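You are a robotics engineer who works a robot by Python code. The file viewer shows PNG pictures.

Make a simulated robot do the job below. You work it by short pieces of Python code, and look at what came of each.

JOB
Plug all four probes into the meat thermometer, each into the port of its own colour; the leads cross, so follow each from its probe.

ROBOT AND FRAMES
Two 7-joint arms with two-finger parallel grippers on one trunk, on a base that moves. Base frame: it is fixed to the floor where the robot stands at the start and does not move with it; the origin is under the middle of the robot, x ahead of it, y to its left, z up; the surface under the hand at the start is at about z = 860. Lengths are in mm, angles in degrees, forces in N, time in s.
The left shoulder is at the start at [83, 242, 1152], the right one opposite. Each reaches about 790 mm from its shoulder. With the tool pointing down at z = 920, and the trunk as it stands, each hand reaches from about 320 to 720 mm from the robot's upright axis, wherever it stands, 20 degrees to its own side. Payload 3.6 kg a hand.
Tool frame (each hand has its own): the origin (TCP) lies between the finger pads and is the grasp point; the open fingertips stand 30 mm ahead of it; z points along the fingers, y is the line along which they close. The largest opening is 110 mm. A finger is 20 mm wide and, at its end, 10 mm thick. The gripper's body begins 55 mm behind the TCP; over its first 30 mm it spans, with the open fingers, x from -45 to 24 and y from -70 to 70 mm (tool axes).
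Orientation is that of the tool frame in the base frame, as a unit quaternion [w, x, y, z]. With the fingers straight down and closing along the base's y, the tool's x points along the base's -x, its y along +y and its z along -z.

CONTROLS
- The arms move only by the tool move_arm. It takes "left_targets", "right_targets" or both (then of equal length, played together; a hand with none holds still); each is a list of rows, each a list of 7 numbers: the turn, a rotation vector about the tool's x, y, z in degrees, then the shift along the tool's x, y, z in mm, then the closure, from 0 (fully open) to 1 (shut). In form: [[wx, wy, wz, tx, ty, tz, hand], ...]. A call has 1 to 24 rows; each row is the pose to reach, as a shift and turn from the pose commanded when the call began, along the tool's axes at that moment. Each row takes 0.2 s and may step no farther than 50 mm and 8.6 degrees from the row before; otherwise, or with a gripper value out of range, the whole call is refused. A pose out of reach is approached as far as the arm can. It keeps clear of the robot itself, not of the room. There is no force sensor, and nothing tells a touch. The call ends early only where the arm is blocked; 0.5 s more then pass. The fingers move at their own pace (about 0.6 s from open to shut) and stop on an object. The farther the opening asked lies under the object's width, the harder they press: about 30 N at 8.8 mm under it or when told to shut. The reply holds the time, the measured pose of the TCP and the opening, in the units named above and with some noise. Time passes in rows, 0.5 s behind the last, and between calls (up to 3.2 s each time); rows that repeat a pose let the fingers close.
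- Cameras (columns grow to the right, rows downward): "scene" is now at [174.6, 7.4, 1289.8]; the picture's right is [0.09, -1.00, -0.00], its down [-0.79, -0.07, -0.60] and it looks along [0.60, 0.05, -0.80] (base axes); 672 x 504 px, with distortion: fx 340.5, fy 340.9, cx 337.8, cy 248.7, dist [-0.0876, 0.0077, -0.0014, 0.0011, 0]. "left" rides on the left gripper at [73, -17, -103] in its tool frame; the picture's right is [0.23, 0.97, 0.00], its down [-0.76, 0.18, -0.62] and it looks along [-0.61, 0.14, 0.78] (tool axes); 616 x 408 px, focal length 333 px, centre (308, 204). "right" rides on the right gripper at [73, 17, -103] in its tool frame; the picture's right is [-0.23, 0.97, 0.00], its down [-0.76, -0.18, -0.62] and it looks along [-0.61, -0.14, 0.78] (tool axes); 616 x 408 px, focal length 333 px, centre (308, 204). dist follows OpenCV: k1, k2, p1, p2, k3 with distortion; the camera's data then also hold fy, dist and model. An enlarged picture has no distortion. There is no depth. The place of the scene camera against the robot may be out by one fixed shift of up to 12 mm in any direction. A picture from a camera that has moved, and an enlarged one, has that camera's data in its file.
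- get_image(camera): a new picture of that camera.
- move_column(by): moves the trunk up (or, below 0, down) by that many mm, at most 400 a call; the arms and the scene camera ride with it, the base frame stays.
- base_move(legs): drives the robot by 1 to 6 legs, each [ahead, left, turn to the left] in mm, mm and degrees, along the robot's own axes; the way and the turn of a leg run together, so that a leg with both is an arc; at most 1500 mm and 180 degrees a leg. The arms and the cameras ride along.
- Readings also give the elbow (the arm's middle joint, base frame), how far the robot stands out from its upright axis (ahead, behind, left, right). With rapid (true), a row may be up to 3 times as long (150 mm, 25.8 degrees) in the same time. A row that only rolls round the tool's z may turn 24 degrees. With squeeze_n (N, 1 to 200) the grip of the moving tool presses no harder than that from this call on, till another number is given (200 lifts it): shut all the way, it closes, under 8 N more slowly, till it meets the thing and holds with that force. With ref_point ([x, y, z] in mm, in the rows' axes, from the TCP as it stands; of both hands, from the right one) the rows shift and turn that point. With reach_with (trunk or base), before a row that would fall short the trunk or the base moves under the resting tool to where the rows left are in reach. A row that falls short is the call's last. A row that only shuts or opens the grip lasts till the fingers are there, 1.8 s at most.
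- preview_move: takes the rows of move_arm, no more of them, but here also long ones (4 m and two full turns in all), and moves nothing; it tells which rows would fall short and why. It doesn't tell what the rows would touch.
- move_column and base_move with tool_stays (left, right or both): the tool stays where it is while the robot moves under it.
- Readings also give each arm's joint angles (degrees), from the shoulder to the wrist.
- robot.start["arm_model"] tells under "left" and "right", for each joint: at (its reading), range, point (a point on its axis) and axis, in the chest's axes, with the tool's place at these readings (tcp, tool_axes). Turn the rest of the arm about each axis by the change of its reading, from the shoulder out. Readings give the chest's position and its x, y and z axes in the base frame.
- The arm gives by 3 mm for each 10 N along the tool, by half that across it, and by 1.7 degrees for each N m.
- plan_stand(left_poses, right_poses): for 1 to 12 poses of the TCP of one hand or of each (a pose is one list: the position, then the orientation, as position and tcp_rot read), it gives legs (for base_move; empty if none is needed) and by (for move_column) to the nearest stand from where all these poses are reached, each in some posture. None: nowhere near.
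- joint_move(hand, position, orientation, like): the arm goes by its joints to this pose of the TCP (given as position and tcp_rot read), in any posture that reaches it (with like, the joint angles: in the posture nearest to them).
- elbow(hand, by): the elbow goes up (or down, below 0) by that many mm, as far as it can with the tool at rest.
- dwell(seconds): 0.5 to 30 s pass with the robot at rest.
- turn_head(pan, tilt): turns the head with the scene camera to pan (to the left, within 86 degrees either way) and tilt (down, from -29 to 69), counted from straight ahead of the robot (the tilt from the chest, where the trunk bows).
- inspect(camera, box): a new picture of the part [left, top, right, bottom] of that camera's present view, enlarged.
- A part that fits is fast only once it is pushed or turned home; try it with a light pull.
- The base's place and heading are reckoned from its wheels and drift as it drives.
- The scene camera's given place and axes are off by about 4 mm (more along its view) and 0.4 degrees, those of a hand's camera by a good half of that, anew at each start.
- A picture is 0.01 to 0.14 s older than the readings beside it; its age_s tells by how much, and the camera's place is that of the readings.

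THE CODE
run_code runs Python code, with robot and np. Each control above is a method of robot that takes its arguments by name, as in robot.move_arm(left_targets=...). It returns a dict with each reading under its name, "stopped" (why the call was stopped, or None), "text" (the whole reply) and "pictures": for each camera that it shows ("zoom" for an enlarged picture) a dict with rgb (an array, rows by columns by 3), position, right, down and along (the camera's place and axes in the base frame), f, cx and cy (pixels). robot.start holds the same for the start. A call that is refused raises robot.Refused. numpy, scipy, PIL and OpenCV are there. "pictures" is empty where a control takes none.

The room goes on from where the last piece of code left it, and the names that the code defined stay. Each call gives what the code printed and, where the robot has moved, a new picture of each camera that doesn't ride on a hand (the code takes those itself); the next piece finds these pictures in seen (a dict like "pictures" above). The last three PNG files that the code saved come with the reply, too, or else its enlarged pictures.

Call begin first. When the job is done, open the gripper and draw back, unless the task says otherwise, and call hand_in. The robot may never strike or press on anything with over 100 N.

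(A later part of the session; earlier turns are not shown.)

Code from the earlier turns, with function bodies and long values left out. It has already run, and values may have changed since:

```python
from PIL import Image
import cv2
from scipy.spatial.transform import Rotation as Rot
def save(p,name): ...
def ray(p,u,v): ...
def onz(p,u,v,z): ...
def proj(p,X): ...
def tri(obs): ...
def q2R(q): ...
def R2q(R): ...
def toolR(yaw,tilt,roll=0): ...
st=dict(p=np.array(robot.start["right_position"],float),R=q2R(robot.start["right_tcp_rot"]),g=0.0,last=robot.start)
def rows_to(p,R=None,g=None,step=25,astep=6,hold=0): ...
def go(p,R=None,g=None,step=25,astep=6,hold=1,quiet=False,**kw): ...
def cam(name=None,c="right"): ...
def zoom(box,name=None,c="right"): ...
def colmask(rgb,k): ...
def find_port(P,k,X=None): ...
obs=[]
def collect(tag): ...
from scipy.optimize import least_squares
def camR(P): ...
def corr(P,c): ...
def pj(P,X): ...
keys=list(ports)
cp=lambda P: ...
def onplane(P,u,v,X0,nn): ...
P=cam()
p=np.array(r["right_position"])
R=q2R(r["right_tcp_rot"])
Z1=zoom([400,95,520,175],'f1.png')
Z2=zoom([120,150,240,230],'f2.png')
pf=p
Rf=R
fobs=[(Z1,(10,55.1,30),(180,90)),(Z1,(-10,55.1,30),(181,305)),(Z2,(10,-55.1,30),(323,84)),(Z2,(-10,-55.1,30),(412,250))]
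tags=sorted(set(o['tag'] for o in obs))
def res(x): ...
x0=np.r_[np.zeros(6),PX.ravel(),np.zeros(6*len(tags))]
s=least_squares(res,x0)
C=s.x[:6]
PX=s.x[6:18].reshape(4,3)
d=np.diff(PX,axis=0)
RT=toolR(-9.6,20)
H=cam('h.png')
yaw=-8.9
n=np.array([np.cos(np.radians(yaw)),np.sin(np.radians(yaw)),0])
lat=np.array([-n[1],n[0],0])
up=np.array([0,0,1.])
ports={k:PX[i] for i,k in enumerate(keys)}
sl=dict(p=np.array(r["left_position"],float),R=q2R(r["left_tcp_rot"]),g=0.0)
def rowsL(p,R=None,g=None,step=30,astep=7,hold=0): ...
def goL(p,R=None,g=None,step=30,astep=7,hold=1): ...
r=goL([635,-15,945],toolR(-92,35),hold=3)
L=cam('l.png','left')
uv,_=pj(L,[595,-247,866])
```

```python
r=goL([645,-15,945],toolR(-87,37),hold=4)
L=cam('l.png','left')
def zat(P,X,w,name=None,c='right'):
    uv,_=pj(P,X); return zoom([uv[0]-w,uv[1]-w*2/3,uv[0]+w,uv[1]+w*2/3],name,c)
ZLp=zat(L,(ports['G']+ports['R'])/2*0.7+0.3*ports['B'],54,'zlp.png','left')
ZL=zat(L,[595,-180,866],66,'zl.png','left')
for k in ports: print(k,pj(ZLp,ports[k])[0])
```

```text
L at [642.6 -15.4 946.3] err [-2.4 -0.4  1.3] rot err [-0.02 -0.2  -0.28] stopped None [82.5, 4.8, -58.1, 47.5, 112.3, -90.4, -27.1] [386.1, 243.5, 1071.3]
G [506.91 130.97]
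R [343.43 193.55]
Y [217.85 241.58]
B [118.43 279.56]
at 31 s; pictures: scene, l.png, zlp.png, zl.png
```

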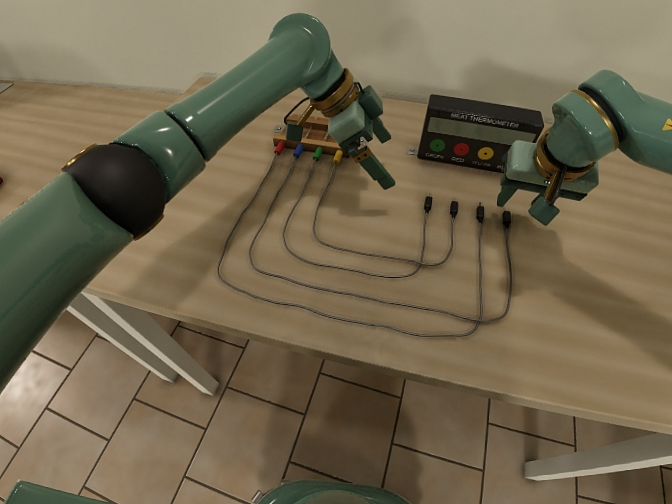

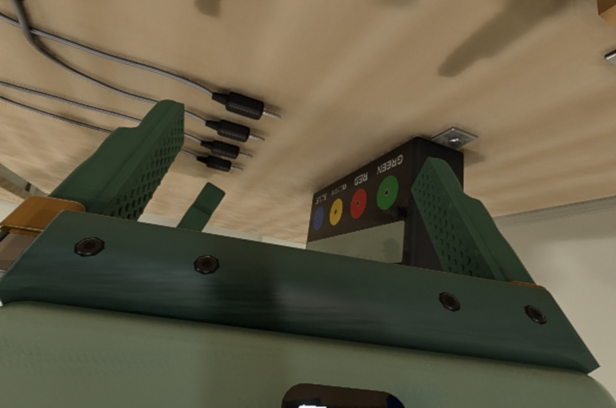

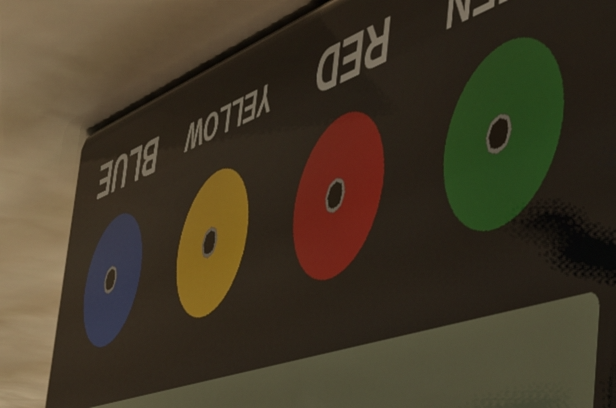

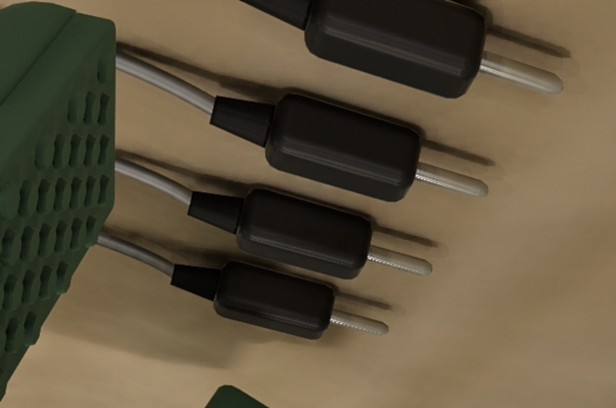

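```python
lo=dict(G=(498.5,133.5),R=(335,195.5),Y=(209.5,242),B=(110.5,279.5))
def fitL(Z,lo):
    def rs(c):
        out=[]
        for k,uv0 in lo.items():
            Q=corr(Z,c);uv,d=pj(Q,ports[k]);out+=list((uv-uv0)*d/Q['f']/0.15)
        return np.r_[out,c[:3]/0.3,c[3:]/2.5]
    s=least_squares(rs,np.zeros(6)); print(s.x,s.fun[:2*len(lo)]*.15); return s.x
CL=fitL(ZLp,lo); cl=lambda P: corr(P,CL)
H=cam('h.png')
ZH=zoom([280,20,450,150],'zh.png')
ZH2=zoom([440,0,616,117],'zh2.png')
```

```text
[-0.13  0.15 -0.12  0.63 -0.87  0.45] [-0.03  0.01  0.01 -0.07  0.03  0.05 -0.01  0.02]
at 31 s; pictures: h.png, zh.png, zh2.png
```

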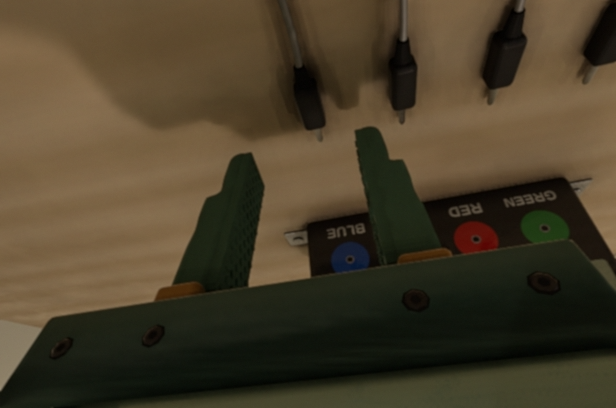

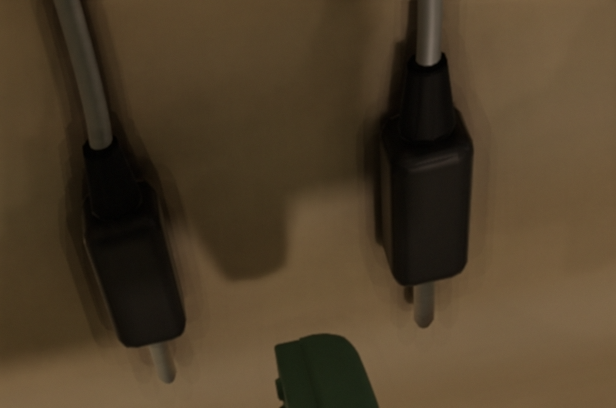

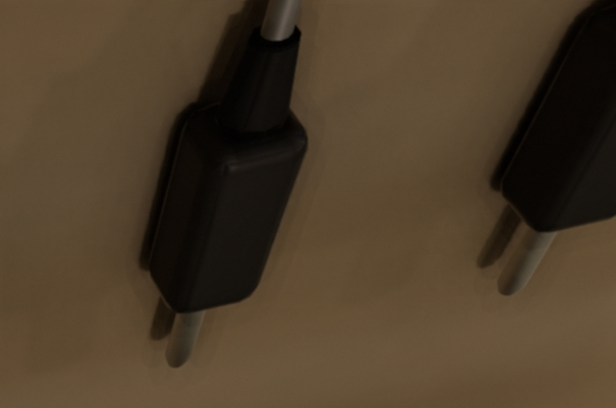

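```python
a=cp(ZH);a2=cp(ZH2);b=cl(ZL)
T4=tri([(a,167,376),(b,383,329)]);E4=tri([(a,100,145),(b,174,275)])
T3=tri([(a,424,319),(b,426,268)]);E3=tri([(a,428,60),(b,191,203)])
T2=tri([(a2,177,357),(b,480,188)]);E2=tri([(a2,278,33),(b,213,110)])
T1=tri([(a2,510,284),(b,554,85)])
for T,E in((T4,E4),(T3,E3),(T2,E2)):
    d=T[0]-E[0];print(T,E,np.linalg.norm(d),np.degrees(np.arctan2(d[1],d[0])),np.degrees(np.arcsin(d[2]/np.linalg.norm(d))))
print(T1)
# along plug 2's axis
T,E=T2[0],E2[0];ax=(T-E)/np.linalg.norm(T-E);sd=np.cross(up,ax)
for s_ in range(2,-50,-4): print(s_,pj(b,T+ax*s_)[0])
def box(P,T,ax,s0,s1,w,h,im):
    sd=np.cross(up,ax);sd/=np.linalg.norm(sd);u_=np.cross(ax,sd)
    pts={(i,j,k):tuple(np.round(pj(P,T+ax*[s0,s1][i]+sd*w/2*(2*j-1)+u_*h/2*(2*k-1))[0]).astype(int).tolist()) for i in(0,1) for j in(0,1) for k in(0,1)}
    for q in pts:
        for d in range(3):
            if q[d]==0:
                q2=list(q);q2[d]=1;cv2.line(im,pts[q],pts[tuple(q2)],(0,255,0),1)
for P,nm in((b,'o1.png'),(a,'o2.png'),(a2,'o3.png')):
    im=np.clip(P['rgb']*1.6,0,255).astype(np.uint8).copy()
    for T,E in((T4,E4),(T3,E3),(T2,E2)):
        ax=(T[0]-E[0]);ax/=np.linalg.norm(ax); box(P,T[0],ax,-12,-38,14,12,im)
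    Image.fromarray(im).save(nm)
```

```text
(array([ 612.74, -247.2 ,  864.06]), [0.2055750940388924, 0.20557509403897262]) (array([ 565.3 , -239.69,  863.93]), [0.4443282863351225, 0.44432828633532506]) 48.02661911394889 -8.996555557672325 0.15037182952772898
(array([ 619.68, -202.69,  864.03]), [0.324137721388392, 0.3241377213882625]) (array([ 572.18, -195.2 ,  863.87]), [0.49210385044173893, 0.49210385044158567]) 48.0896028414764 -8.963734872627048 0.1904170445750539
(array([ 626.49, -158.31,  863.96]), [0.19148755485257085, 0.19148755485267602]) (array([ 579.06, -150.69,  864.03]), [0.545454396678094, 0.545454396678151]) 48.036281242445014 -9.124690399971264 -0.08568517882569775
(array([ 633.45, -114.08,  864.15]), [0.4017509503645887, 0.4017509503645281])
2 [489.88 190.06]
-2 [468.79 183.82]
-6 [447.5  177.52]
-10 [426.   171.16]
-14 [404.28 164.73]
-18 [382.36 158.24]
-22 [360.21 151.69]
-26 [337.85 145.08]
-30 [315.26 138.39]
-34 [292.44 131.64]
-38 [269.4  124.82]
-42 [246.12 117.94]
-46 [222.6  110.98]
at 31 s; pictures: o1.png, o2.png, o3.png
```

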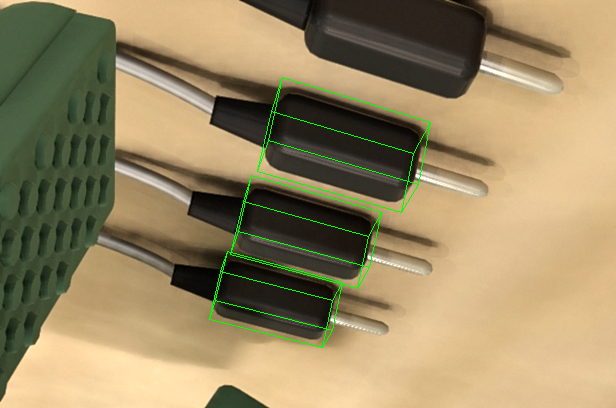

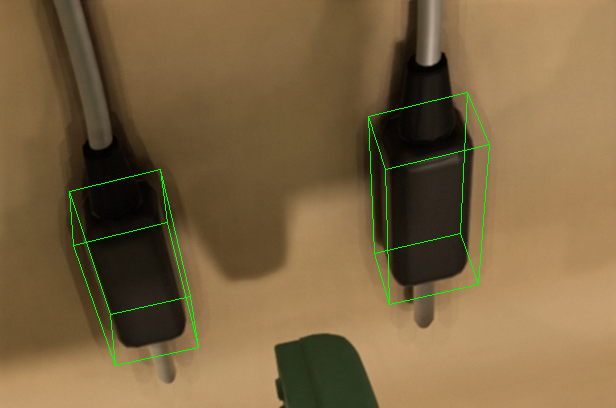

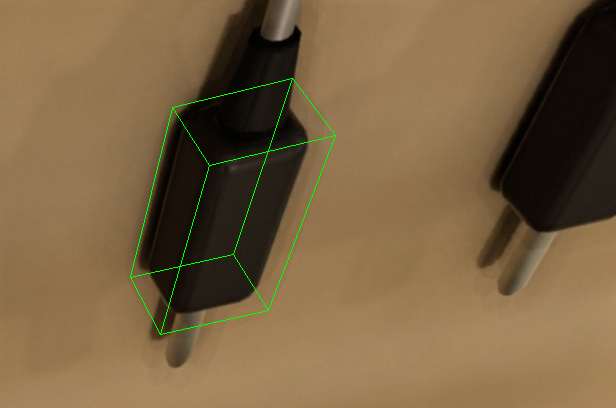

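```python
def meas():
    r=robot.dwell(seconds=0.5); st['last']=r
    return np.array(r["right_position"]),q2R(r["right_tcp_rot"]),r["right_gripper_width"]
def goto(p,R=None,g=None,tol=0.35,it=3,step=20,**kw):
    # closed loop on the readings
    p=np.array(p,float); R=st['R'] if R is None else R
    pm=np.array(st['last']["right_position"]); off=st['p']-pm
    if np.linalg.norm(off)>6: off=np.zeros(3)
    r=go(p+off,R,g,step=step,hold=2,quiet=True,**kw)
    for i in range(it):
        e=p-np.array(r["right_position"])
        if np.linalg.norm(e)<tol: break
        r=go(st['p']+e,hold=2,quiet=True)
    pm=np.array(r["right_position"]);Rm=q2R(r["right_tcp_rot"])
    print("at",pm,"err",pm-p,"rot",Rot.from_matrix(Rm@R.T).as_rotvec(degrees=True),"w",r["right_gripper_width"])
    return r
def fingers(P,p,R,w,im):
    for sg in(1,-1):
        for yy in (w/2,w/2+10):
            pts=[pj(P,p+R@np.array([x,sg*yy,z]))[0] for x,z in((10,10),(10,30),(-10,30),(-10,10))]
            cv2.polylines(im,[np.round(pts).astype(np.int32)],False,(255,255,0) if yy==w/2 else (255,0,255),1)
def bright(P,k=1.5): return np.clip(P['rgb']*k,0,255).astype(np.uint8).copy()
TILT=15
RT=toolR(-9.0,TILT)
def grasp_tcp(T,ax,R,h):  # h: fingertip centre above the plug axis
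    return T-26*ax+up*h-30*R[:,2]
Tb=T4[0]
r=goto(grasp_tcp(Tb,n,RT,12),RT,g=0.727)
def look(X,wr=60,wl=54,extra=None):
    p,R,w=meas()
    Hh=cam();Lh=cam(None,'left')
    a=cp(zat(cp(Hh),X,wr));b=cl(zat(cl(Lh),X,wl,c='left'))
    for P,nm in((a,'o1.png'),(b,'o2.png')):
        im=bright(P); fingers(P,p,R,w,im)
        if extra: extra(P,im)
        Image.fromarray(im).save(nm)
    return a,b,p,R
a,b,p,R=look(Tb-20*n+up*5,70)
```

```text
at [ 579.1 -242.1  904.6] err [-0.28 -0.13 -0.44] rot [ 0.01 -0.22 -0.02] w 29.9
at 35 s; pictures: scene, o1.png, o2.png
```

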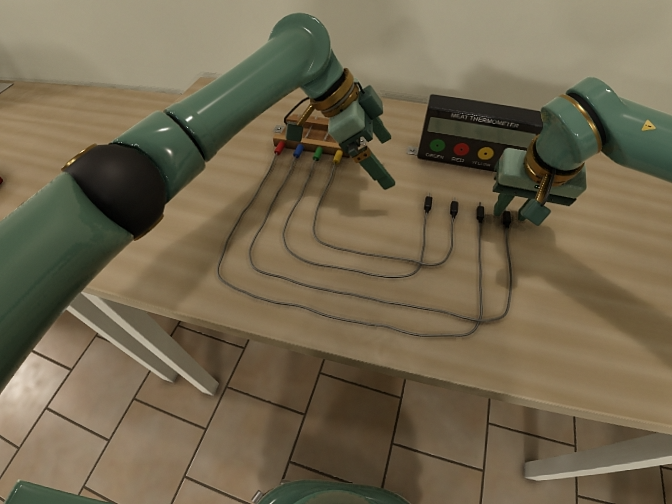

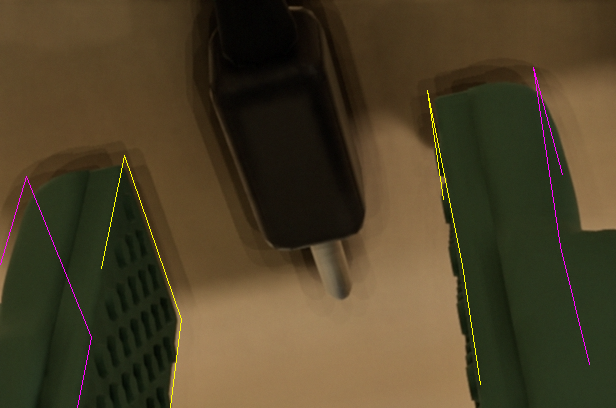

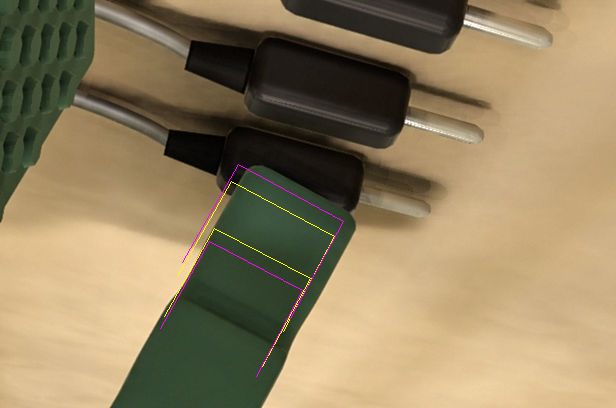

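```python
C_old=C.copy(); C=C_old.copy(); C[3:]+=-3.2*np.array([0,-0.2,0.98])
def res2(x):
    out=[];dv=x[12:].reshape(-1,6)
    for o in obs:
        X=x[3*keys.index(o['k']):][:3]; Q=corr(o['Z'],C+dv[tags.index(o['tag'])]); uv,d=pj(Q,X)
        out+=list((uv-o['uv'])*d/Q['f']/0.1)
    out+=list((dv/np.array([.1,.1,.1,.7,.7,.7])).ravel())
    return np.array(out)
s=least_squares(res2,np.r_[PX.ravel(),np.zeros(6*len(tags))]);PX=s.x[:12].reshape(4,3);print(PX,s.cost)
d=np.diff(PX,axis=0);print(np.linalg.norm(d,axis=1),np.degrees(np.arctan2(d[:,0],-d[:,1])))
ports={k:PX[i] for i,k in enumerate(keys)}
CL=fitL(ZLp,lo)
a=cp(ZH);a2=cp(ZH2);b=cl(ZL)
T4=tri([(a,167,376),(b,383,329)]);T3=tri([(a,424,319),(b,426,268)]);T2=tri([(a2,177,357),(b,480,188)]);T1=tri([(a2,510,284),(b,554,85)])
print(T1,T2,T3,T4)
Tb=T4[0]
r=goto(grasp_tcp(Tb,n,RT,4),RT,g=0.76)
def plugbox(T,ax): return lambda P,im: box(P,T,ax,-12,-38,12,12,im)
a,b,p,R=look(Tb-20*n+up*3,70,extra=plugbox(Tb,n))
```

```text
[[ 727.31 -128.45  899.98]
 [ 720.44 -172.84  899.95]
 [ 713.47 -217.22  899.97]
 [ 706.47 -261.62  900.  ]] 6.049374864901123
[44.92 44.93 44.94] [-8.8  -8.92 -8.96]
[-0.2   0.   -0.09  0.12 -0.15 -0.53] [ 0.    0.   -0.   -0.06  0.01  0.05 -0.01  0.01]
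(array([ 632.24, -112.88,  865.74]), [0.5865485466444398, 0.5865485466444198]) (array([ 625.25, -157.32,  865.49]), [0.32491875837638085, 0.32491875837641376]) (array([ 618.38, -201.96,  865.51]), [0.41389051173266683, 0.41389051173266383]) (array([ 611.35, -246.72,  865.54]), [0.25877766869646324, 0.25877766869650004])
at [ 577.3 -242.3  896.8] err [-0.7  -0.81 -1.71] rot [ 0.02 -0.11 -0.02] w 26.9
at 38 s; pictures: scene, o1.png, o2.png
```

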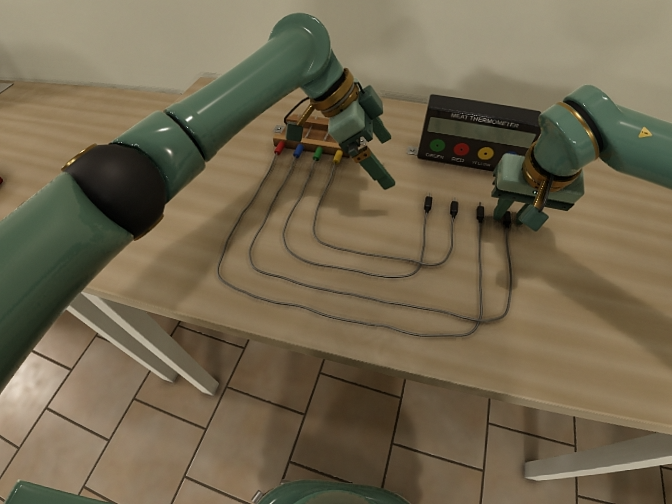

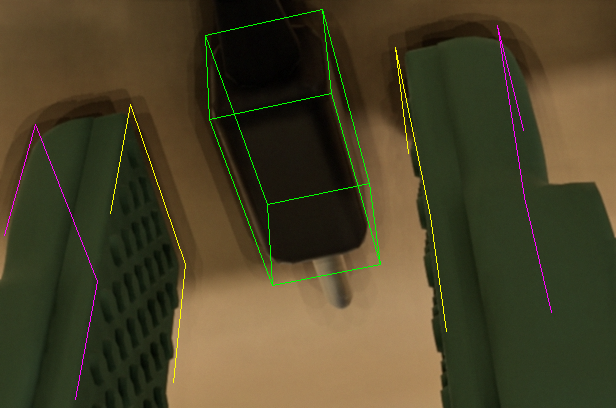

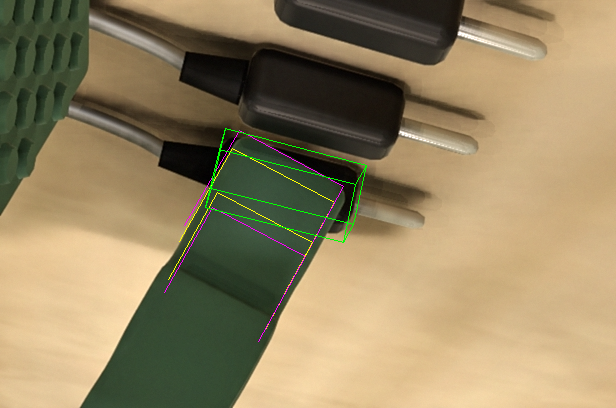

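```python
tgt=grasp_tcp(Tb,n,RT,-1.0); print(tgt, st['p'])
pm,Rm,w=meas(); print(pm)
e=tgt-pm
r=go(st['p']+e*0.6,hold=2)
for i in range(3): print(meas()[0])
```

```text
[ 578.   -241.49  893.51] [ 578.7  -243.01  896.4 ]
[ 577.3 -242.4  896.8]
at [ 577.5 -242.1  894.6] err [-1.62  0.36  0.18] rot err [ 0.01 -0.22 -0.02] w 26.9 stopped None
[ 577.4 -242.   894.6]
[ 577.5 -242.1  894.6]
[ 577.4 -242.1  894.6]
at 41 s; pictures: scene
```

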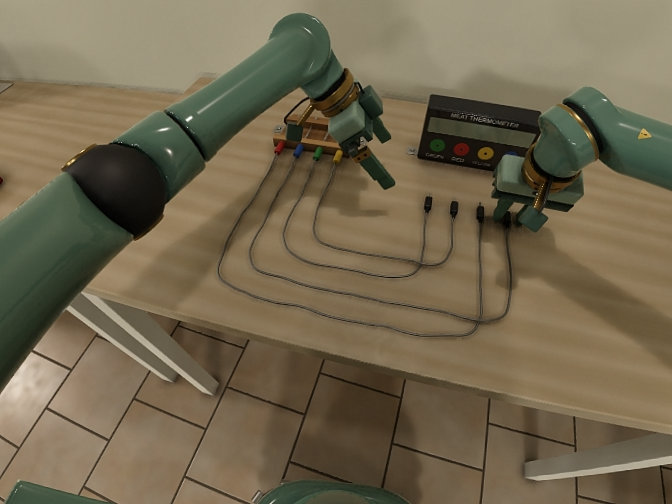

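```python
pm,Rm,w=meas(); r=go(st['p']+(tgt-pm),hold=2)
r=go(st['p'],g=1.0,hold=5,squeeze_n=40)
a,b,p,R=look(Tb-20*n+up*3,70,extra=plugbox(Tb,n))
print(r['text'])
```

```text
at [ 578.3 -241.   893.3] err [-1.42  0.85 -0.04] rot err [ 0.03 -0.22 -0.13] w 26.9 stopped None
at [ 577.9 -241.2  893.6] err [-1.82  0.65  0.26] rot err [ 0.04 -0.11 -0.14] w 10.9 stopped None
time: 43.5
left_position: [642.6, -15.3, 946.3]
left_tcp_rot: [0.231, 0.654, 0.687, -0.218]
left_gripper_width: 110.3
left_joint angles: [82.5, 4.8, -58.1, 47.5, 112.3, -90.4, -27.1]
left_elbow: [386.1, 243.5, 1071.3]
right_position: [577.9, -241.2, 893.6]
right_tcp_rot: [0.131, 0.079, 0.988, -0.01]
right_gripper_width: 10.9
right_joint angles: [94.4, 43.7, -95.1, 94.3, -134.4, 88.1, -142.6]
right_elbow: [327.1, -436.8, 1126.2]
right joints allow a turn about the tool's z of: [330.0, -40.0]
trunk travel left (down, up): [-269.0, 494.0]
robot x, y, heading: [-2.8, -0.9, -0.0]
stands out: [712.0, 270.0, 322.0, 505.0]
chest position: [64.3, -1.4, 1155.7]
chest axes: [[0.9841, 0.0, -0.1774], [0.0, 1.0, 0.0001], [0.1774, -0.0001, 0.9841]]
head pan, tilt: [5.2, 52.9]
at 44 s; pictures: scene, o1.png, o2.png
```

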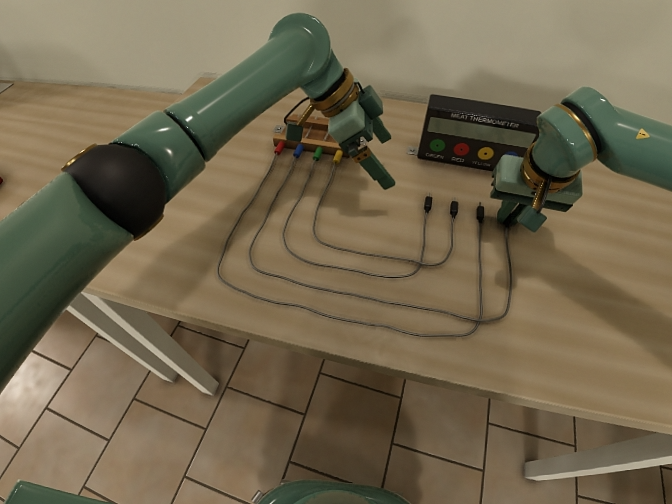

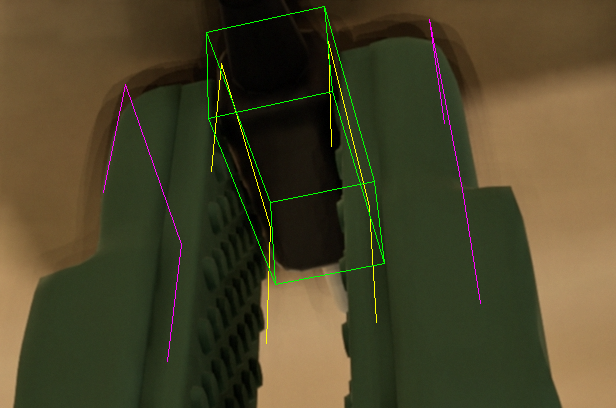

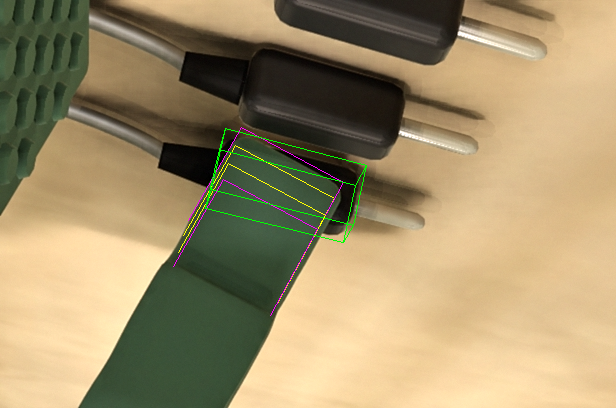

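```python
Tt=R.T@(Tb-p); axt=R.T@n; print(Tt,axt)
def tipto(X,**kw): return goto(np.array(X)-st['R']@Tt,**kw)
go(st['p']+up*20+n*8,step=10)
go(ports['B']-n*25-st['R']@Tt,step=15)
tipto(ports['B']-n*12)
def marks(k):
    def f(P,im):
        p=np.array(st['last']['right_position']);R=q2R(st['last']['right_tcp_rot'])
        T=p+R@Tt;ax=R@axt
        for X,c in((ports[k],(0,255,255)),(T,(255,0,0)),(T-ax*12,(255,0,0)),(T-ax*48,(255,0,0))):
            u,v=pj(P,X)[0];cv2.drawMarker(im,(int(round(u)),int(round(v))),c,cv2.MARKER_CROSS,9,1)
    return f
a,b,p,R=look(ports['B']-n*22,54,54,extra=marks('B'))
```

```text
[-25.42  -0.17  35.93] [-0.97  0.    0.26]
at [ 586.8 -240.5  914.6] err [-0.82  2.59  1.26] rot err [ 0.04 -0.11 -0.14] w 10.9 stopped None
at [ 646.  -251.1  929.5] err [-2.36  1.19  1.38] rot err [ 0.04 -0.11 -0.14] w 10.9 stopped None
at [ 660.  -256.5  929.1] err [-1.2  -2.2   0.98] rot [ 0.04 -0.11 -0.14] w 10.9
at 50 s; pictures: scene, o1.png, o2.png
```

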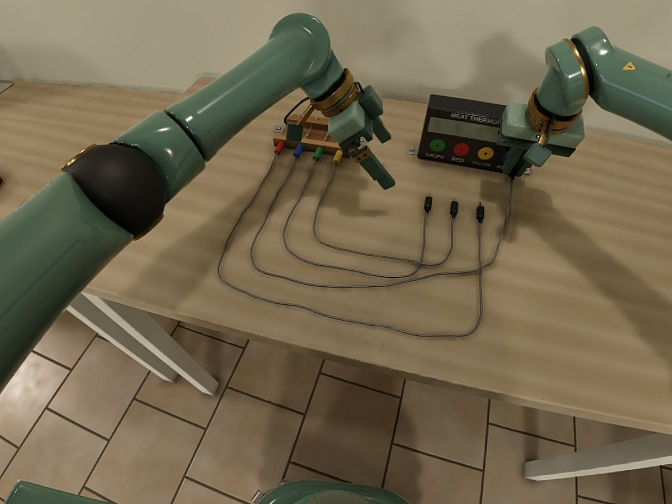

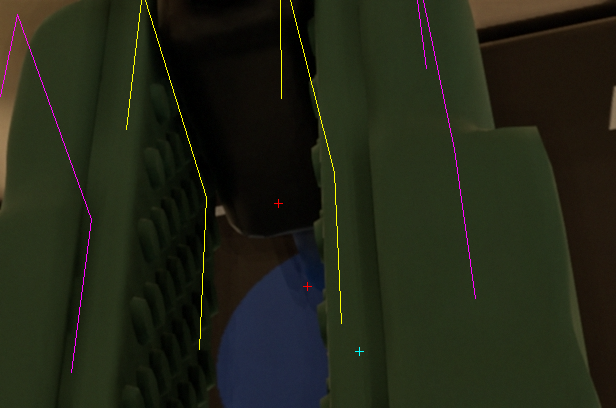

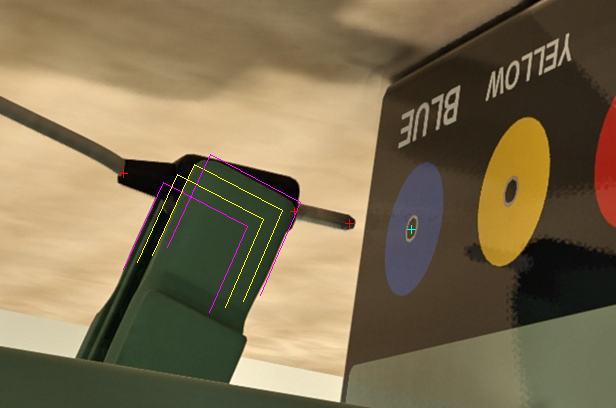

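```python
def tiperr(k,r=None):
    r=st['last'] if r is None else r
    p=np.array(r['right_position']);R=q2R(r['right_tcp_rot']); d=p+R@Tt-ports[k]
    return np.array([d@n,d@lat,d[2]])
print(tiperr('B'))
for i in range(7):
    e=tiperr('B')-np.array([-12,0,0]); c=-0.5*e
    r=go(st['p']+c[0]*n+c[1]*lat+c[2]*up,hold=2,quiet=True)
    print("cmd",c,"now",tiperr('B'),r['right_joint angles'],r['chest position'],r['time'])
    meas(); print("     ",tiperr('B'))
```

```text
[-12.79  -2.42   1.04]
cmd [ 0.4   1.21 -0.52] now [-12.33   1.1    1.44] [98.1, 33.1, -94.1, 68.5, -126.5, 88.0, -159.1] [64.3, -1.5, 1155.7] 50.8
      [-12.33   1.1    1.44]
cmd [ 0.17 -0.55 -0.72] now [-12.27   0.7    1.14] [98.1, 33.2, -94.1, 68.5, -126.5, 87.8, -159.1] [64.4, -1.4, 1155.7] 52.0
      [-12.27   0.7    1.14]
cmd [ 0.14 -0.35 -0.57] now [-12.72  -0.99  -0.96] [98.0, 33.1, -94.1, 68.2, -126.4, 87.7, -159.2] [64.4, -1.4, 1155.7] 53.2
      [-12.7   -1.08  -0.96]
cmd [0.35 0.54 0.48] now [-10.53  -0.74  -0.46] [98.0, 33.0, -94.0, 68.0, -126.4, 87.7, -159.4] [64.3, -1.4, 1155.7] 54.4
      [-10.54  -0.65  -0.46]
cmd [-0.73  0.32  0.23] now [-11.68  -1.13   0.94] [98.1, 33.1, -94.1, 68.2, -126.3, 87.9, -159.4] [64.4, -1.4, 1155.7] 55.6
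      [-11.78  -1.14   1.04]
cmd [-0.11  0.57 -0.52] now [-12.29   0.19   0.14] [98.0, 33.1, -94.1, 68.3, -126.4, 87.8, -159.2] [64.4, -1.4, 1155.7] 56.8
      [-12.31   0.29   0.14]
cmd [ 0.15 -0.15 -0.07] now [-12.39   0.79  -0.66] [98.0, 33.0, -94.1, 68.5, -126.5, 87.8, -158.9] [64.4, -1.4, 1155.7] 58.0
      [-12.4    0.89  -0.76]
at 59 s; pictures: scene
```

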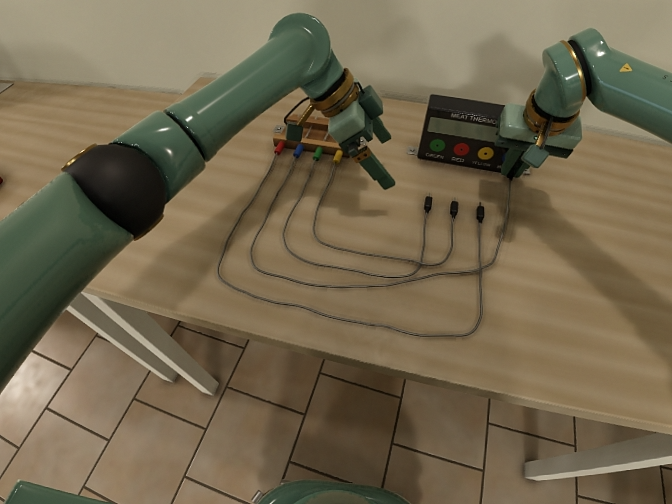

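```python
E=[];Ls=[]
for i in range(6):
    r=go(st['p'],hold=1,quiet=True); E.append(tiperr('B')); print(E[-1],r['right_tcp_rot'])
    if i>=3:
        b=cl(zat(cl(L),ports['B']-n*10,30,c='left')); im=bright(b); marks('B')(b,im); Image.fromarray(im).save(f'n{i}.png')
print(np.mean(E,0),np.std(E,0))
```

```text
[-12.4    0.89  -0.66] [0.131, 0.079, 0.988, -0.01]
[-12.4    0.89  -0.66] [0.131, 0.079, 0.988, -0.01]
[-12.4    0.89  -0.66] [0.131, 0.079, 0.988, -0.01]
[-12.4    0.89  -0.66] [0.131, 0.079, 0.988, -0.01]
[-12.4    0.89  -0.66] [0.131, 0.079, 0.988, -0.01]
[-12.4    0.89  -0.66] [0.131, 0.079, 0.988, -0.01]
[-12.4    0.89  -0.66] [0. 0. 0.]
at 62 s; pictures: scene, n3.png, n4.png, n5.png
```

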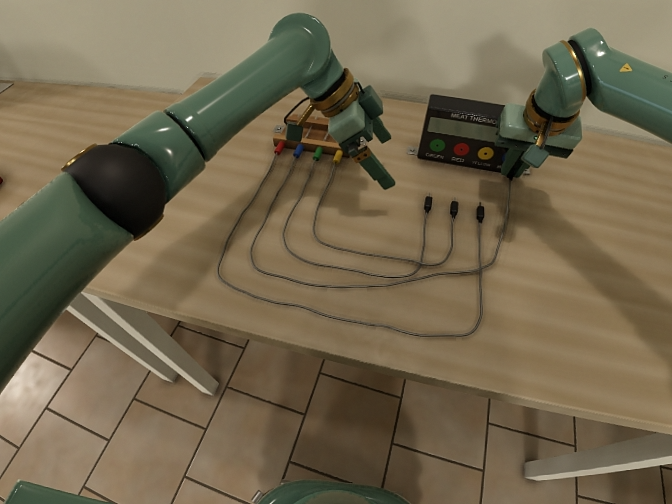

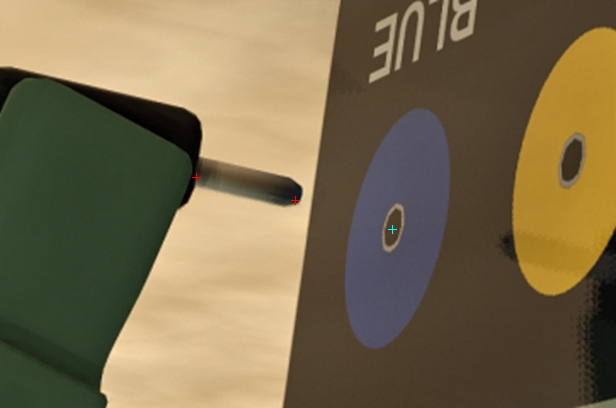

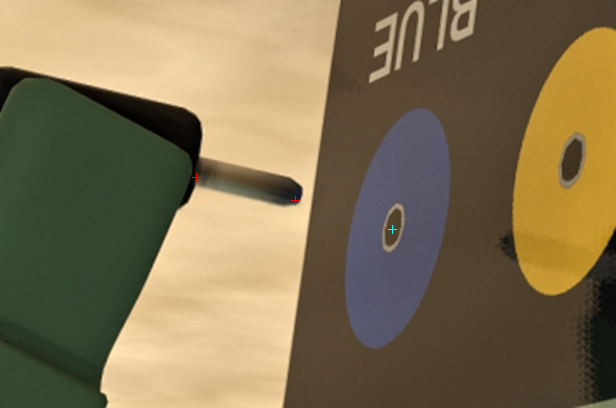

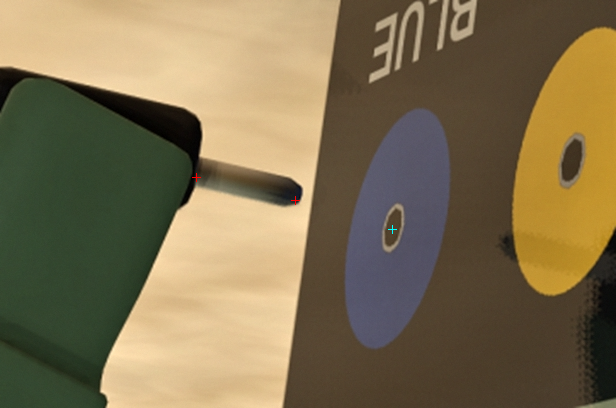

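```python
def vec(c): return c[0]*n+c[1]*lat+c[2]*up
def cmderr(k):
    d=st['p']+st['R']@Tt-ports[k]; return np.array([d@n,d@lat,d[2]])
print("cmd",cmderr('B'))
OFF=np.array([-12.3,0.53,-0.12])-cmderr('B'); print(OFF)
samples=[]
def tipcmd(k,c,step=3,hold=2):
    r=go(ports[k]+vec(np.array(c)-OFF)-st['R']@Tt,step=step,hold=hold,quiet=True)
    e=tiperr(k); samples.append(e-cmderr(k)); print("want",np.array(c,float),"read",e,"w",r['right_gripper_width'],r['right_tcp_rot']); return e
def pinview(k,dia=30):
    p,R,w=meas(); Hh=cam()
    T=p+R@Tt;ax=R@axt
    a=cp(zat(cp(Hh),ports[k]-n*8,52)); b=cl(zat(cl(L),ports[k]-n*10,34,c='left'))
    for P,nm,gain in((a,'o1.png',2.2),(b,'o2.png',1.4)):
        im=bright(P,gain); marks(k)(P,im)
        for t in np.linspace(0,2*np.pi,36,endpoint=False):
            u,v=pj(P,ports[k]+dia/2*(np.cos(t)*lat+np.sin(t)*up))[0]; cv2.circle(im,(int(round(u)),int(round(v))),1,(255,255,255),-1)
        Image.fromarray(im).save(nm)
    print("pred tip R",pj(a,T)[0],"L",pj(b,T)[0],"port L",pj(b,ports[k])[0])
    return a,b
tipcmd('B',[-5,0,0.5])
a,b=pinview('B')
```

```text
cmd [-11.51   0.52  -0.97]
[-0.79  0.01  0.85]
want [-5.   0.   0.5] read [-4.46  0.67  1.14] w 10.9 [0.131, 0.078, 0.988, -0.01]
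pred tip R [324.22 240.86] L [350.52 225.94] port L [380.78 225.93]
at 63 s; pictures: scene, o1.png, o2.png
```

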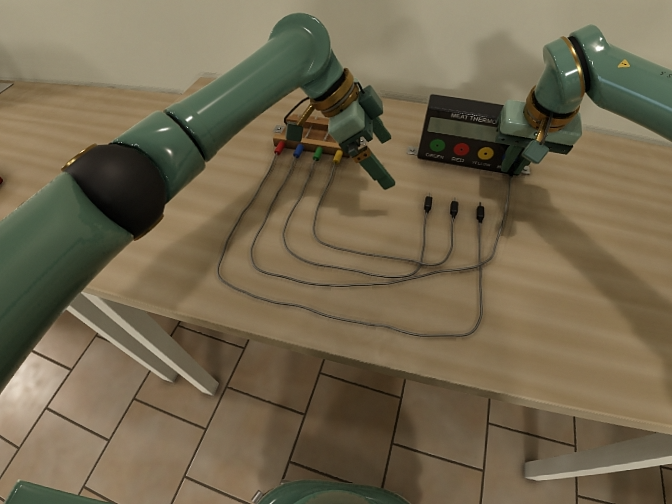

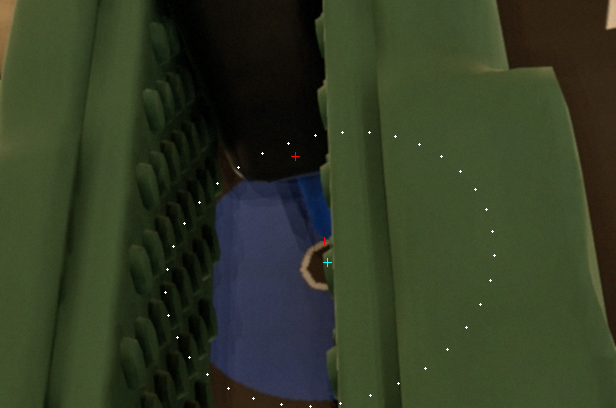

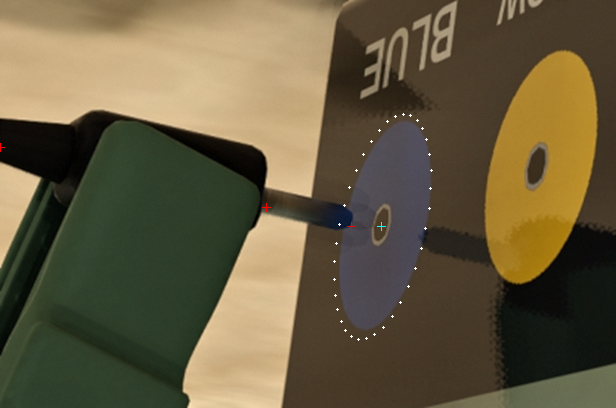

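```python
X,e=tri([(a,323,221),(b,340,215)]); d=X-ports['B']; print(d@n,d@lat,d[2],e)
print(a['f'],b['f'])
p,R,w=meas(); Hh=cam(); print(R.T@(Hh['position']-p), R.T@camR(Hh))
print("tip in tool",R.T@(X-p),Tt)
im=Image.fromarray(bright(a,2.6)).crop((240,150,400,310)).resize((640,640),Image.BICUBIC); im.save('o1.png')
im=Image.fromarray(bright(b,1.5)).crop((250,140,410,300)).resize((640,640),Image.BICUBIC); im.save('o2.png')
```

```text
-6.180371786100947 0.9015963733786245 0.08098700165101036 [0.09275317058266089, 0.09275317058252694]
1967.5 2951.2
[  74.99   18.1  -104.12] [[-0.23 -0.76 -0.61]
 [ 0.97 -0.18 -0.14]
 [ 0.   -0.62  0.78]]
tip in tool [-23.5    0.21  36.4 ] [-25.42  -0.17  35.93]
at 64 s; pictures: scene, o1.png, o2.png
```

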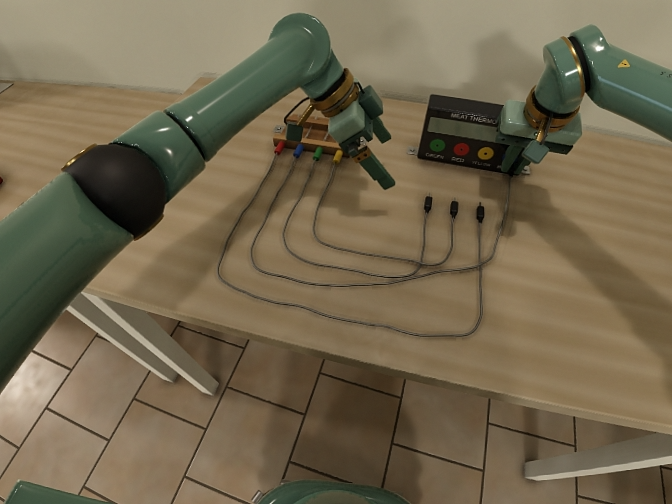

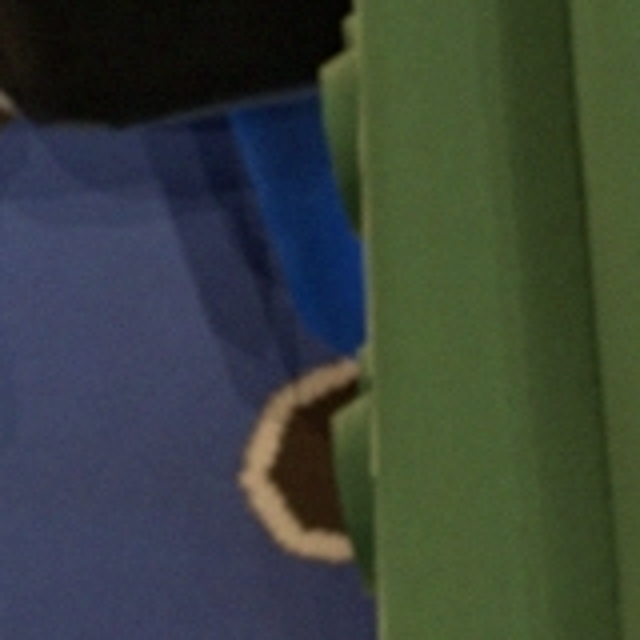

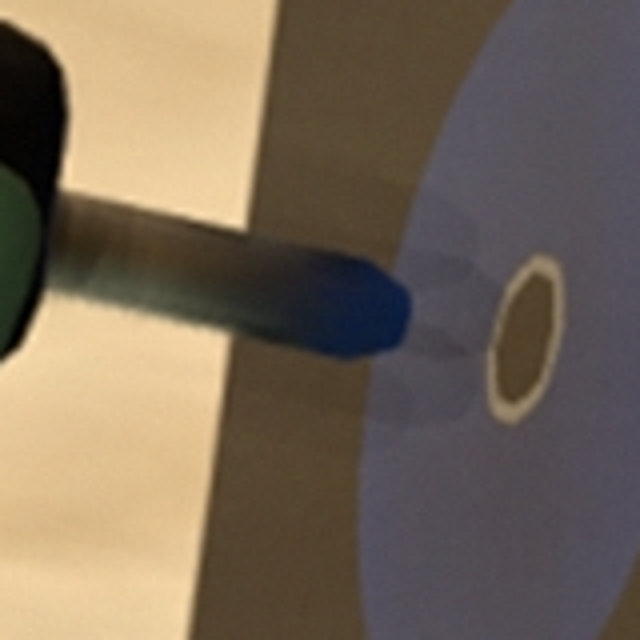

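```python
uvL=pj(cl(L),ports['B']-n*16)[0]; boxL=[uvL[0]-54,uvL[1]-36,uvL[0]+54,uvL[1]+36]
def shift(I0,I1,rect):
    x0,y0,x1,y1=rect
    g0=cv2.cvtColor(I0,cv2.COLOR_RGB2GRAY).astype(np.float32);g1=cv2.cvtColor(I1,cv2.COLOR_RGB2GRAY).astype(np.float32)
    m=cv2.matchTemplate(g1,g0[y0:y1,x0:x1],cv2.TM_CCOEFF_NORMED); j,i=np.unravel_index(m.argmax(),m.shape)
    sx=0.5*(m[j,i-1]-m[j,i+1])/(m[j,i-1]-2*m[j,i]+m[j,i+1]); sy=0.5*(m[j-1,i]-m[j+1,i])/(m[j-1,i]-2*m[j,i]+m[j+1,i])
    return np.array([i+sx-x0,j+sy-y0])
def loc(d): return np.array([d@n,d@lat,d[2]])
base=None;p0=st['p'].copy()
for c in [(0,0,0),(-0.3,0,0),(0,0,0),(0,-0.3,0),(0,0,0),(0,0,0.3),(0,0,0),(-1,0,0),(-1,-1,0),(-1,-1,1),(0,0,0)]:
    r=go(p0+vec(c),hold=2,quiet=True)
    Hh=cam(); Zl=zoom(boxL,None,'left')
    cur=(np.array(r['right_position']),Hh['position'],Zl,Hh)
    if base is None: base=cur; save(Zl,'o1.png'); save(Hh,'o2.png'); continue
    sL=shift(base[2]['rgb'],Zl['rgb'],(150,130,290,250))*370/Zl['f']
    sR=shift(base[3]['rgb'],Hh['rgb'],(400,130,560,225))*165/Hh['f']
    print(c,"read",loc(cur[0]-base[0]),"cam",loc(cur[1]-base[1]),"seenL",sL,"seenR",sR)
```

```text
(-0.3, 0, 0) read [0. 0. 0.] cam [-0.02  0.1   0.  ] seenL [0. 0.] seenR [-0.02  0.  ]
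(0, 0, 0) read [ 0.59 -0.52  0.1 ] cam [ 1.27 -1.62 -1.6 ] seenL [0.54 0.58] seenR [ 1.12 -0.96]
(0, -0.3, 0) read [ 0.02 -1.41  0.1 ] cam [ 1.7  -1.15 -2.2 ] seenL [ 0.3 -0.2] seenR [ 1.38 -0.16]
(0, 0, 0) read [ 0.02 -1.41  0.1 ] cam [ 1.7  -1.15 -2.2 ] seenL [ 0.31 -0.22] seenR [ 1.47 -0.18]
(0, 0, 0.3) read [-0.23 -0.44  0.  ] cam [ 1.86 -0.22 -1.2 ] seenL [ 1.   -0.14] seenR [ 0.29 -0.36]
(0, 0, 0) read [-0.55 -0.39 -1.7 ] cam [ 1.7  -1.15 -1.6 ] seenL [ 0.77 -0.83] seenR [0.8 0.3]
(-1, 0, 0) read [-0.54 -1.7  -0.4 ] cam [-0.54 -1.7  -2.1 ] seenL [-0.67 -0.86] seenR [1.31 0.9 ]
(-1, -1, 0) read [-0.56 -1.61 -0.3 ] cam [-0.46 -1.59 -2.  ] seenL [-0.6  -0.88] seenR [1.07 0.9 ]
(-1, -1, 1) read [-0.89 -1.45 -1.  ] cam [ 0.04 -0.9  -0.2 ] seenL [-1.18  0.21] seenR [0.82 0.2 ]
(0, 0, 0) read [-0.11  0.08 -1.9 ] cam [ 0.66 -1.01 -1.4 ] seenL [ 0.1  -0.39] seenR [0.16 0.31]
at 71 s; pictures: scene, o1.png, o2.png
```

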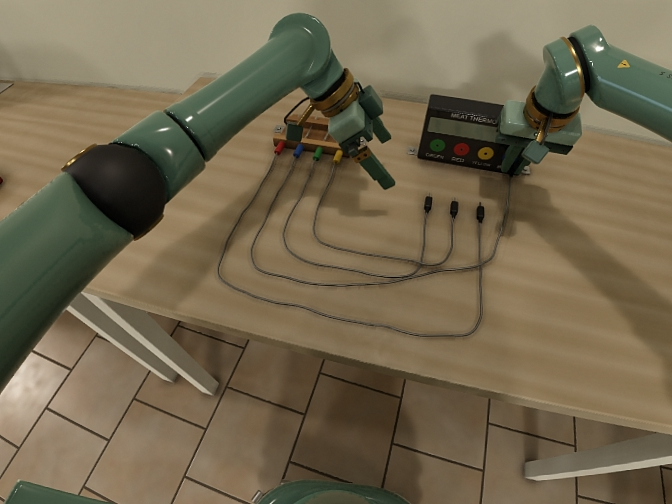

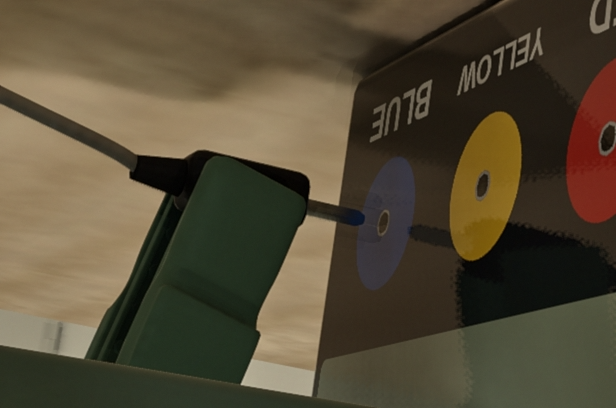

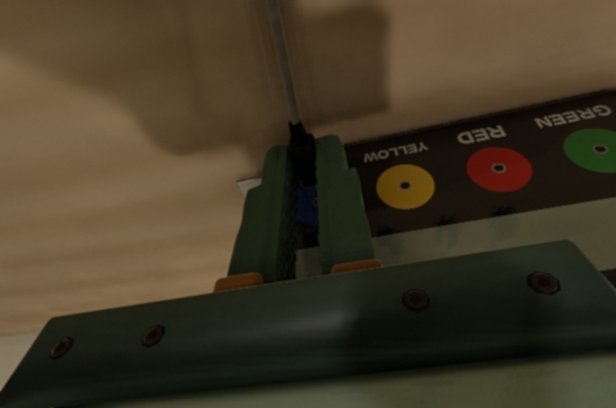

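```python
pB=p0+vec((0,-0.2,0.4))
r=go(pB+n*7,step=1.0,hold=2)
def views(k,tag='o'):
    a=zat(cp(cam()),ports[k]-n*8,52); b=zat(cl(L),ports[k]-n*14,44,c='left')
    Image.fromarray(bright(a,2.0)).save(tag+'1.png');Image.fromarray(bright(b,1.4)).save(tag+'2.png')
    return cp(a),cl(b)
a,b=views('B')
```

```text
at [ 675.  -256.1  929.9] err [-0.77  0.69  1.73] rot err [-0.07  0.01 -0.15] w 10.9 stopped None
at 73 s; pictures: scene, o1.png, o2.png
```

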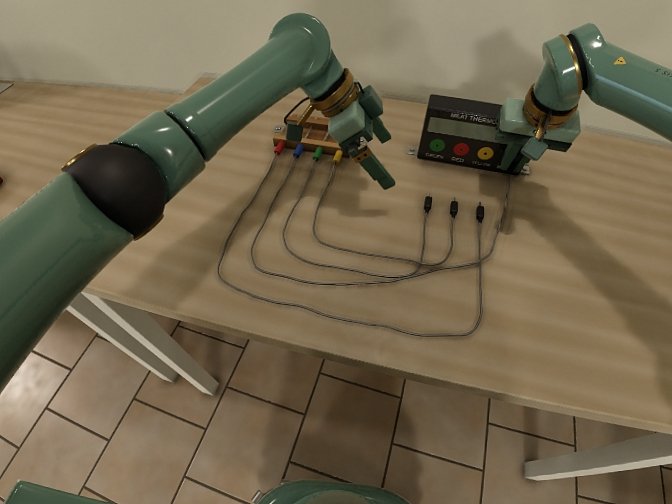

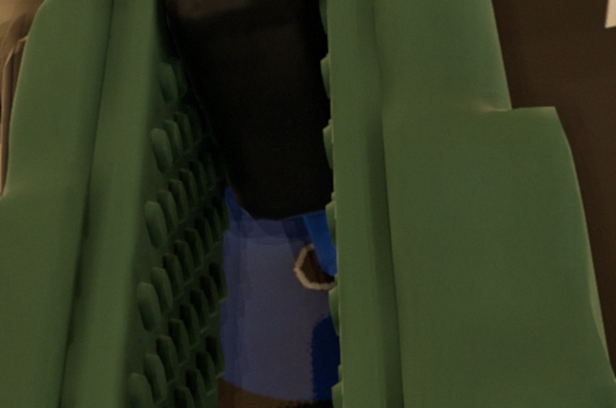

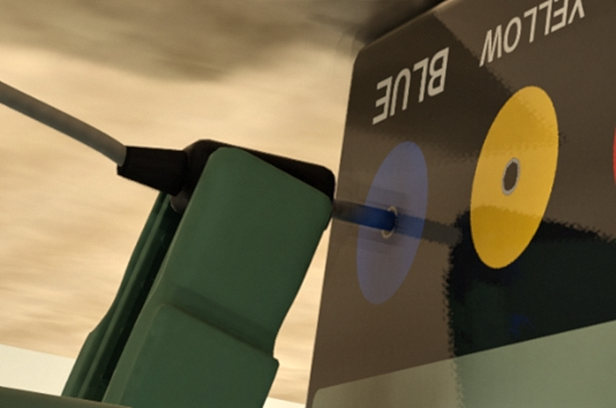

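```python
Zl=zoom(boxL,None,'left')
print(shift(base[2]['rgb'],Zl['rgb'],(150,130,290,250))*370/Zl['f'])
b=zat(cl(L),ports['B']-n*6,20,c='left');Image.fromarray(bright(b,1.8)).save('o2.png')
```

```text
[6.38 0.79]
at 73 s; pictures: o2.png
```

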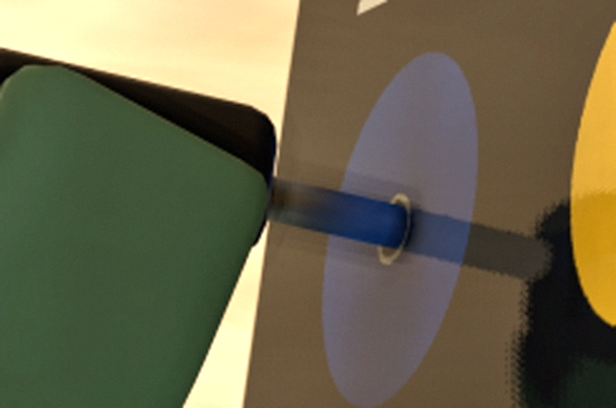

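```python
pB=pB+vec((0,-0.3,0.1))
for s_ in (12,17):
    r=go(pB+n*s_,step=1.0,hold=2)
    Zl=zoom(boxL,None,'left')
    print(s_,shift(base[2]['rgb'],Zl['rgb'],(150,130,290,250))*370/Zl['f'])
a,b=views('B')
```

```text
at [ 679.9 -257.   928.5] err [-0.77  0.86  0.23] rot err [-0.13  0.25 -0.4 ] w 10.9 stopped None
12 [10.48  2.28]
at [ 680.9 -258.   928.7] err [-4.71  0.63  0.43] rot err [-0.03  0.25 -0.26] w 10.9 stopped None
17 [13.19  2.6 ]
at 77 s; pictures: scene, o1.png, o2.png
```

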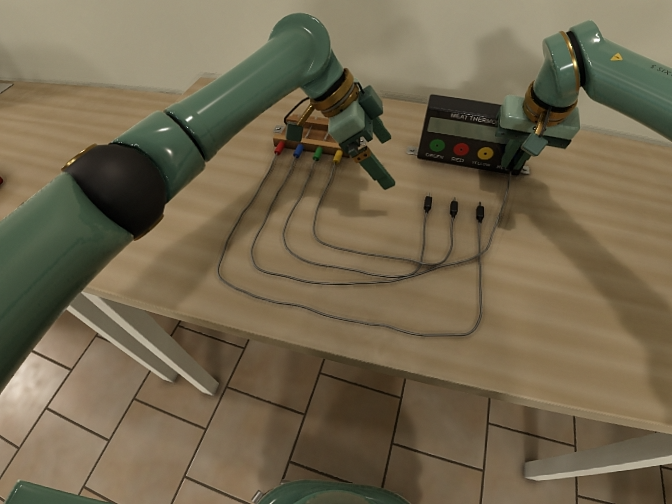

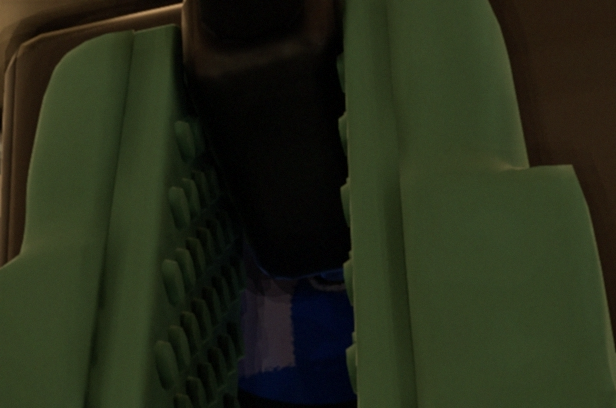

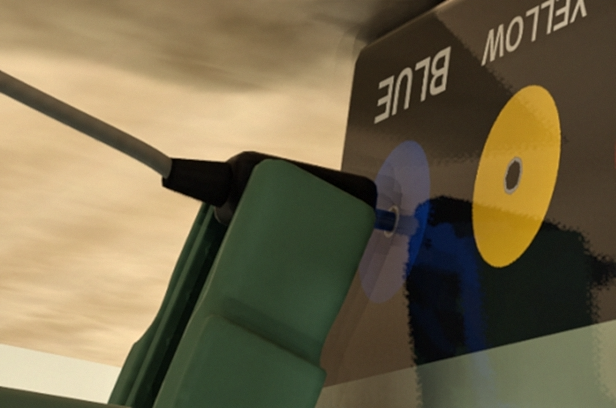

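```python
for s_ in (19,21):
    r=go(pB+n*s_,step=0.7,hold=2)
    Zl=zoom(boxL,None,'left')
    print(s_,shift(base[2]['rgb'],Zl['rgb'],(150,130,290,250))*370/Zl['f'],shift(base[2]['rgb'],Zl['rgb'],(100,135,180,195))*370/Zl['f'])
a,b=views('B')
```

```text
at [ 683.5 -257.7  928. ] err [-4.08  1.24 -0.27] rot err [ 0.12  0.58 -0.36] w 10.9 stopped None
19 [13.83  2.67] [14.12  2.8 ]
at [ 686.1 -259.   929. ] err [-3.46  0.25  0.73] rot err [ 0.01  0.59 -0.38] w 10.9 stopped None
21 [16.69  3.51] [17.31  3.69]
at 79 s; pictures: scene, o1.png, o2.png
```

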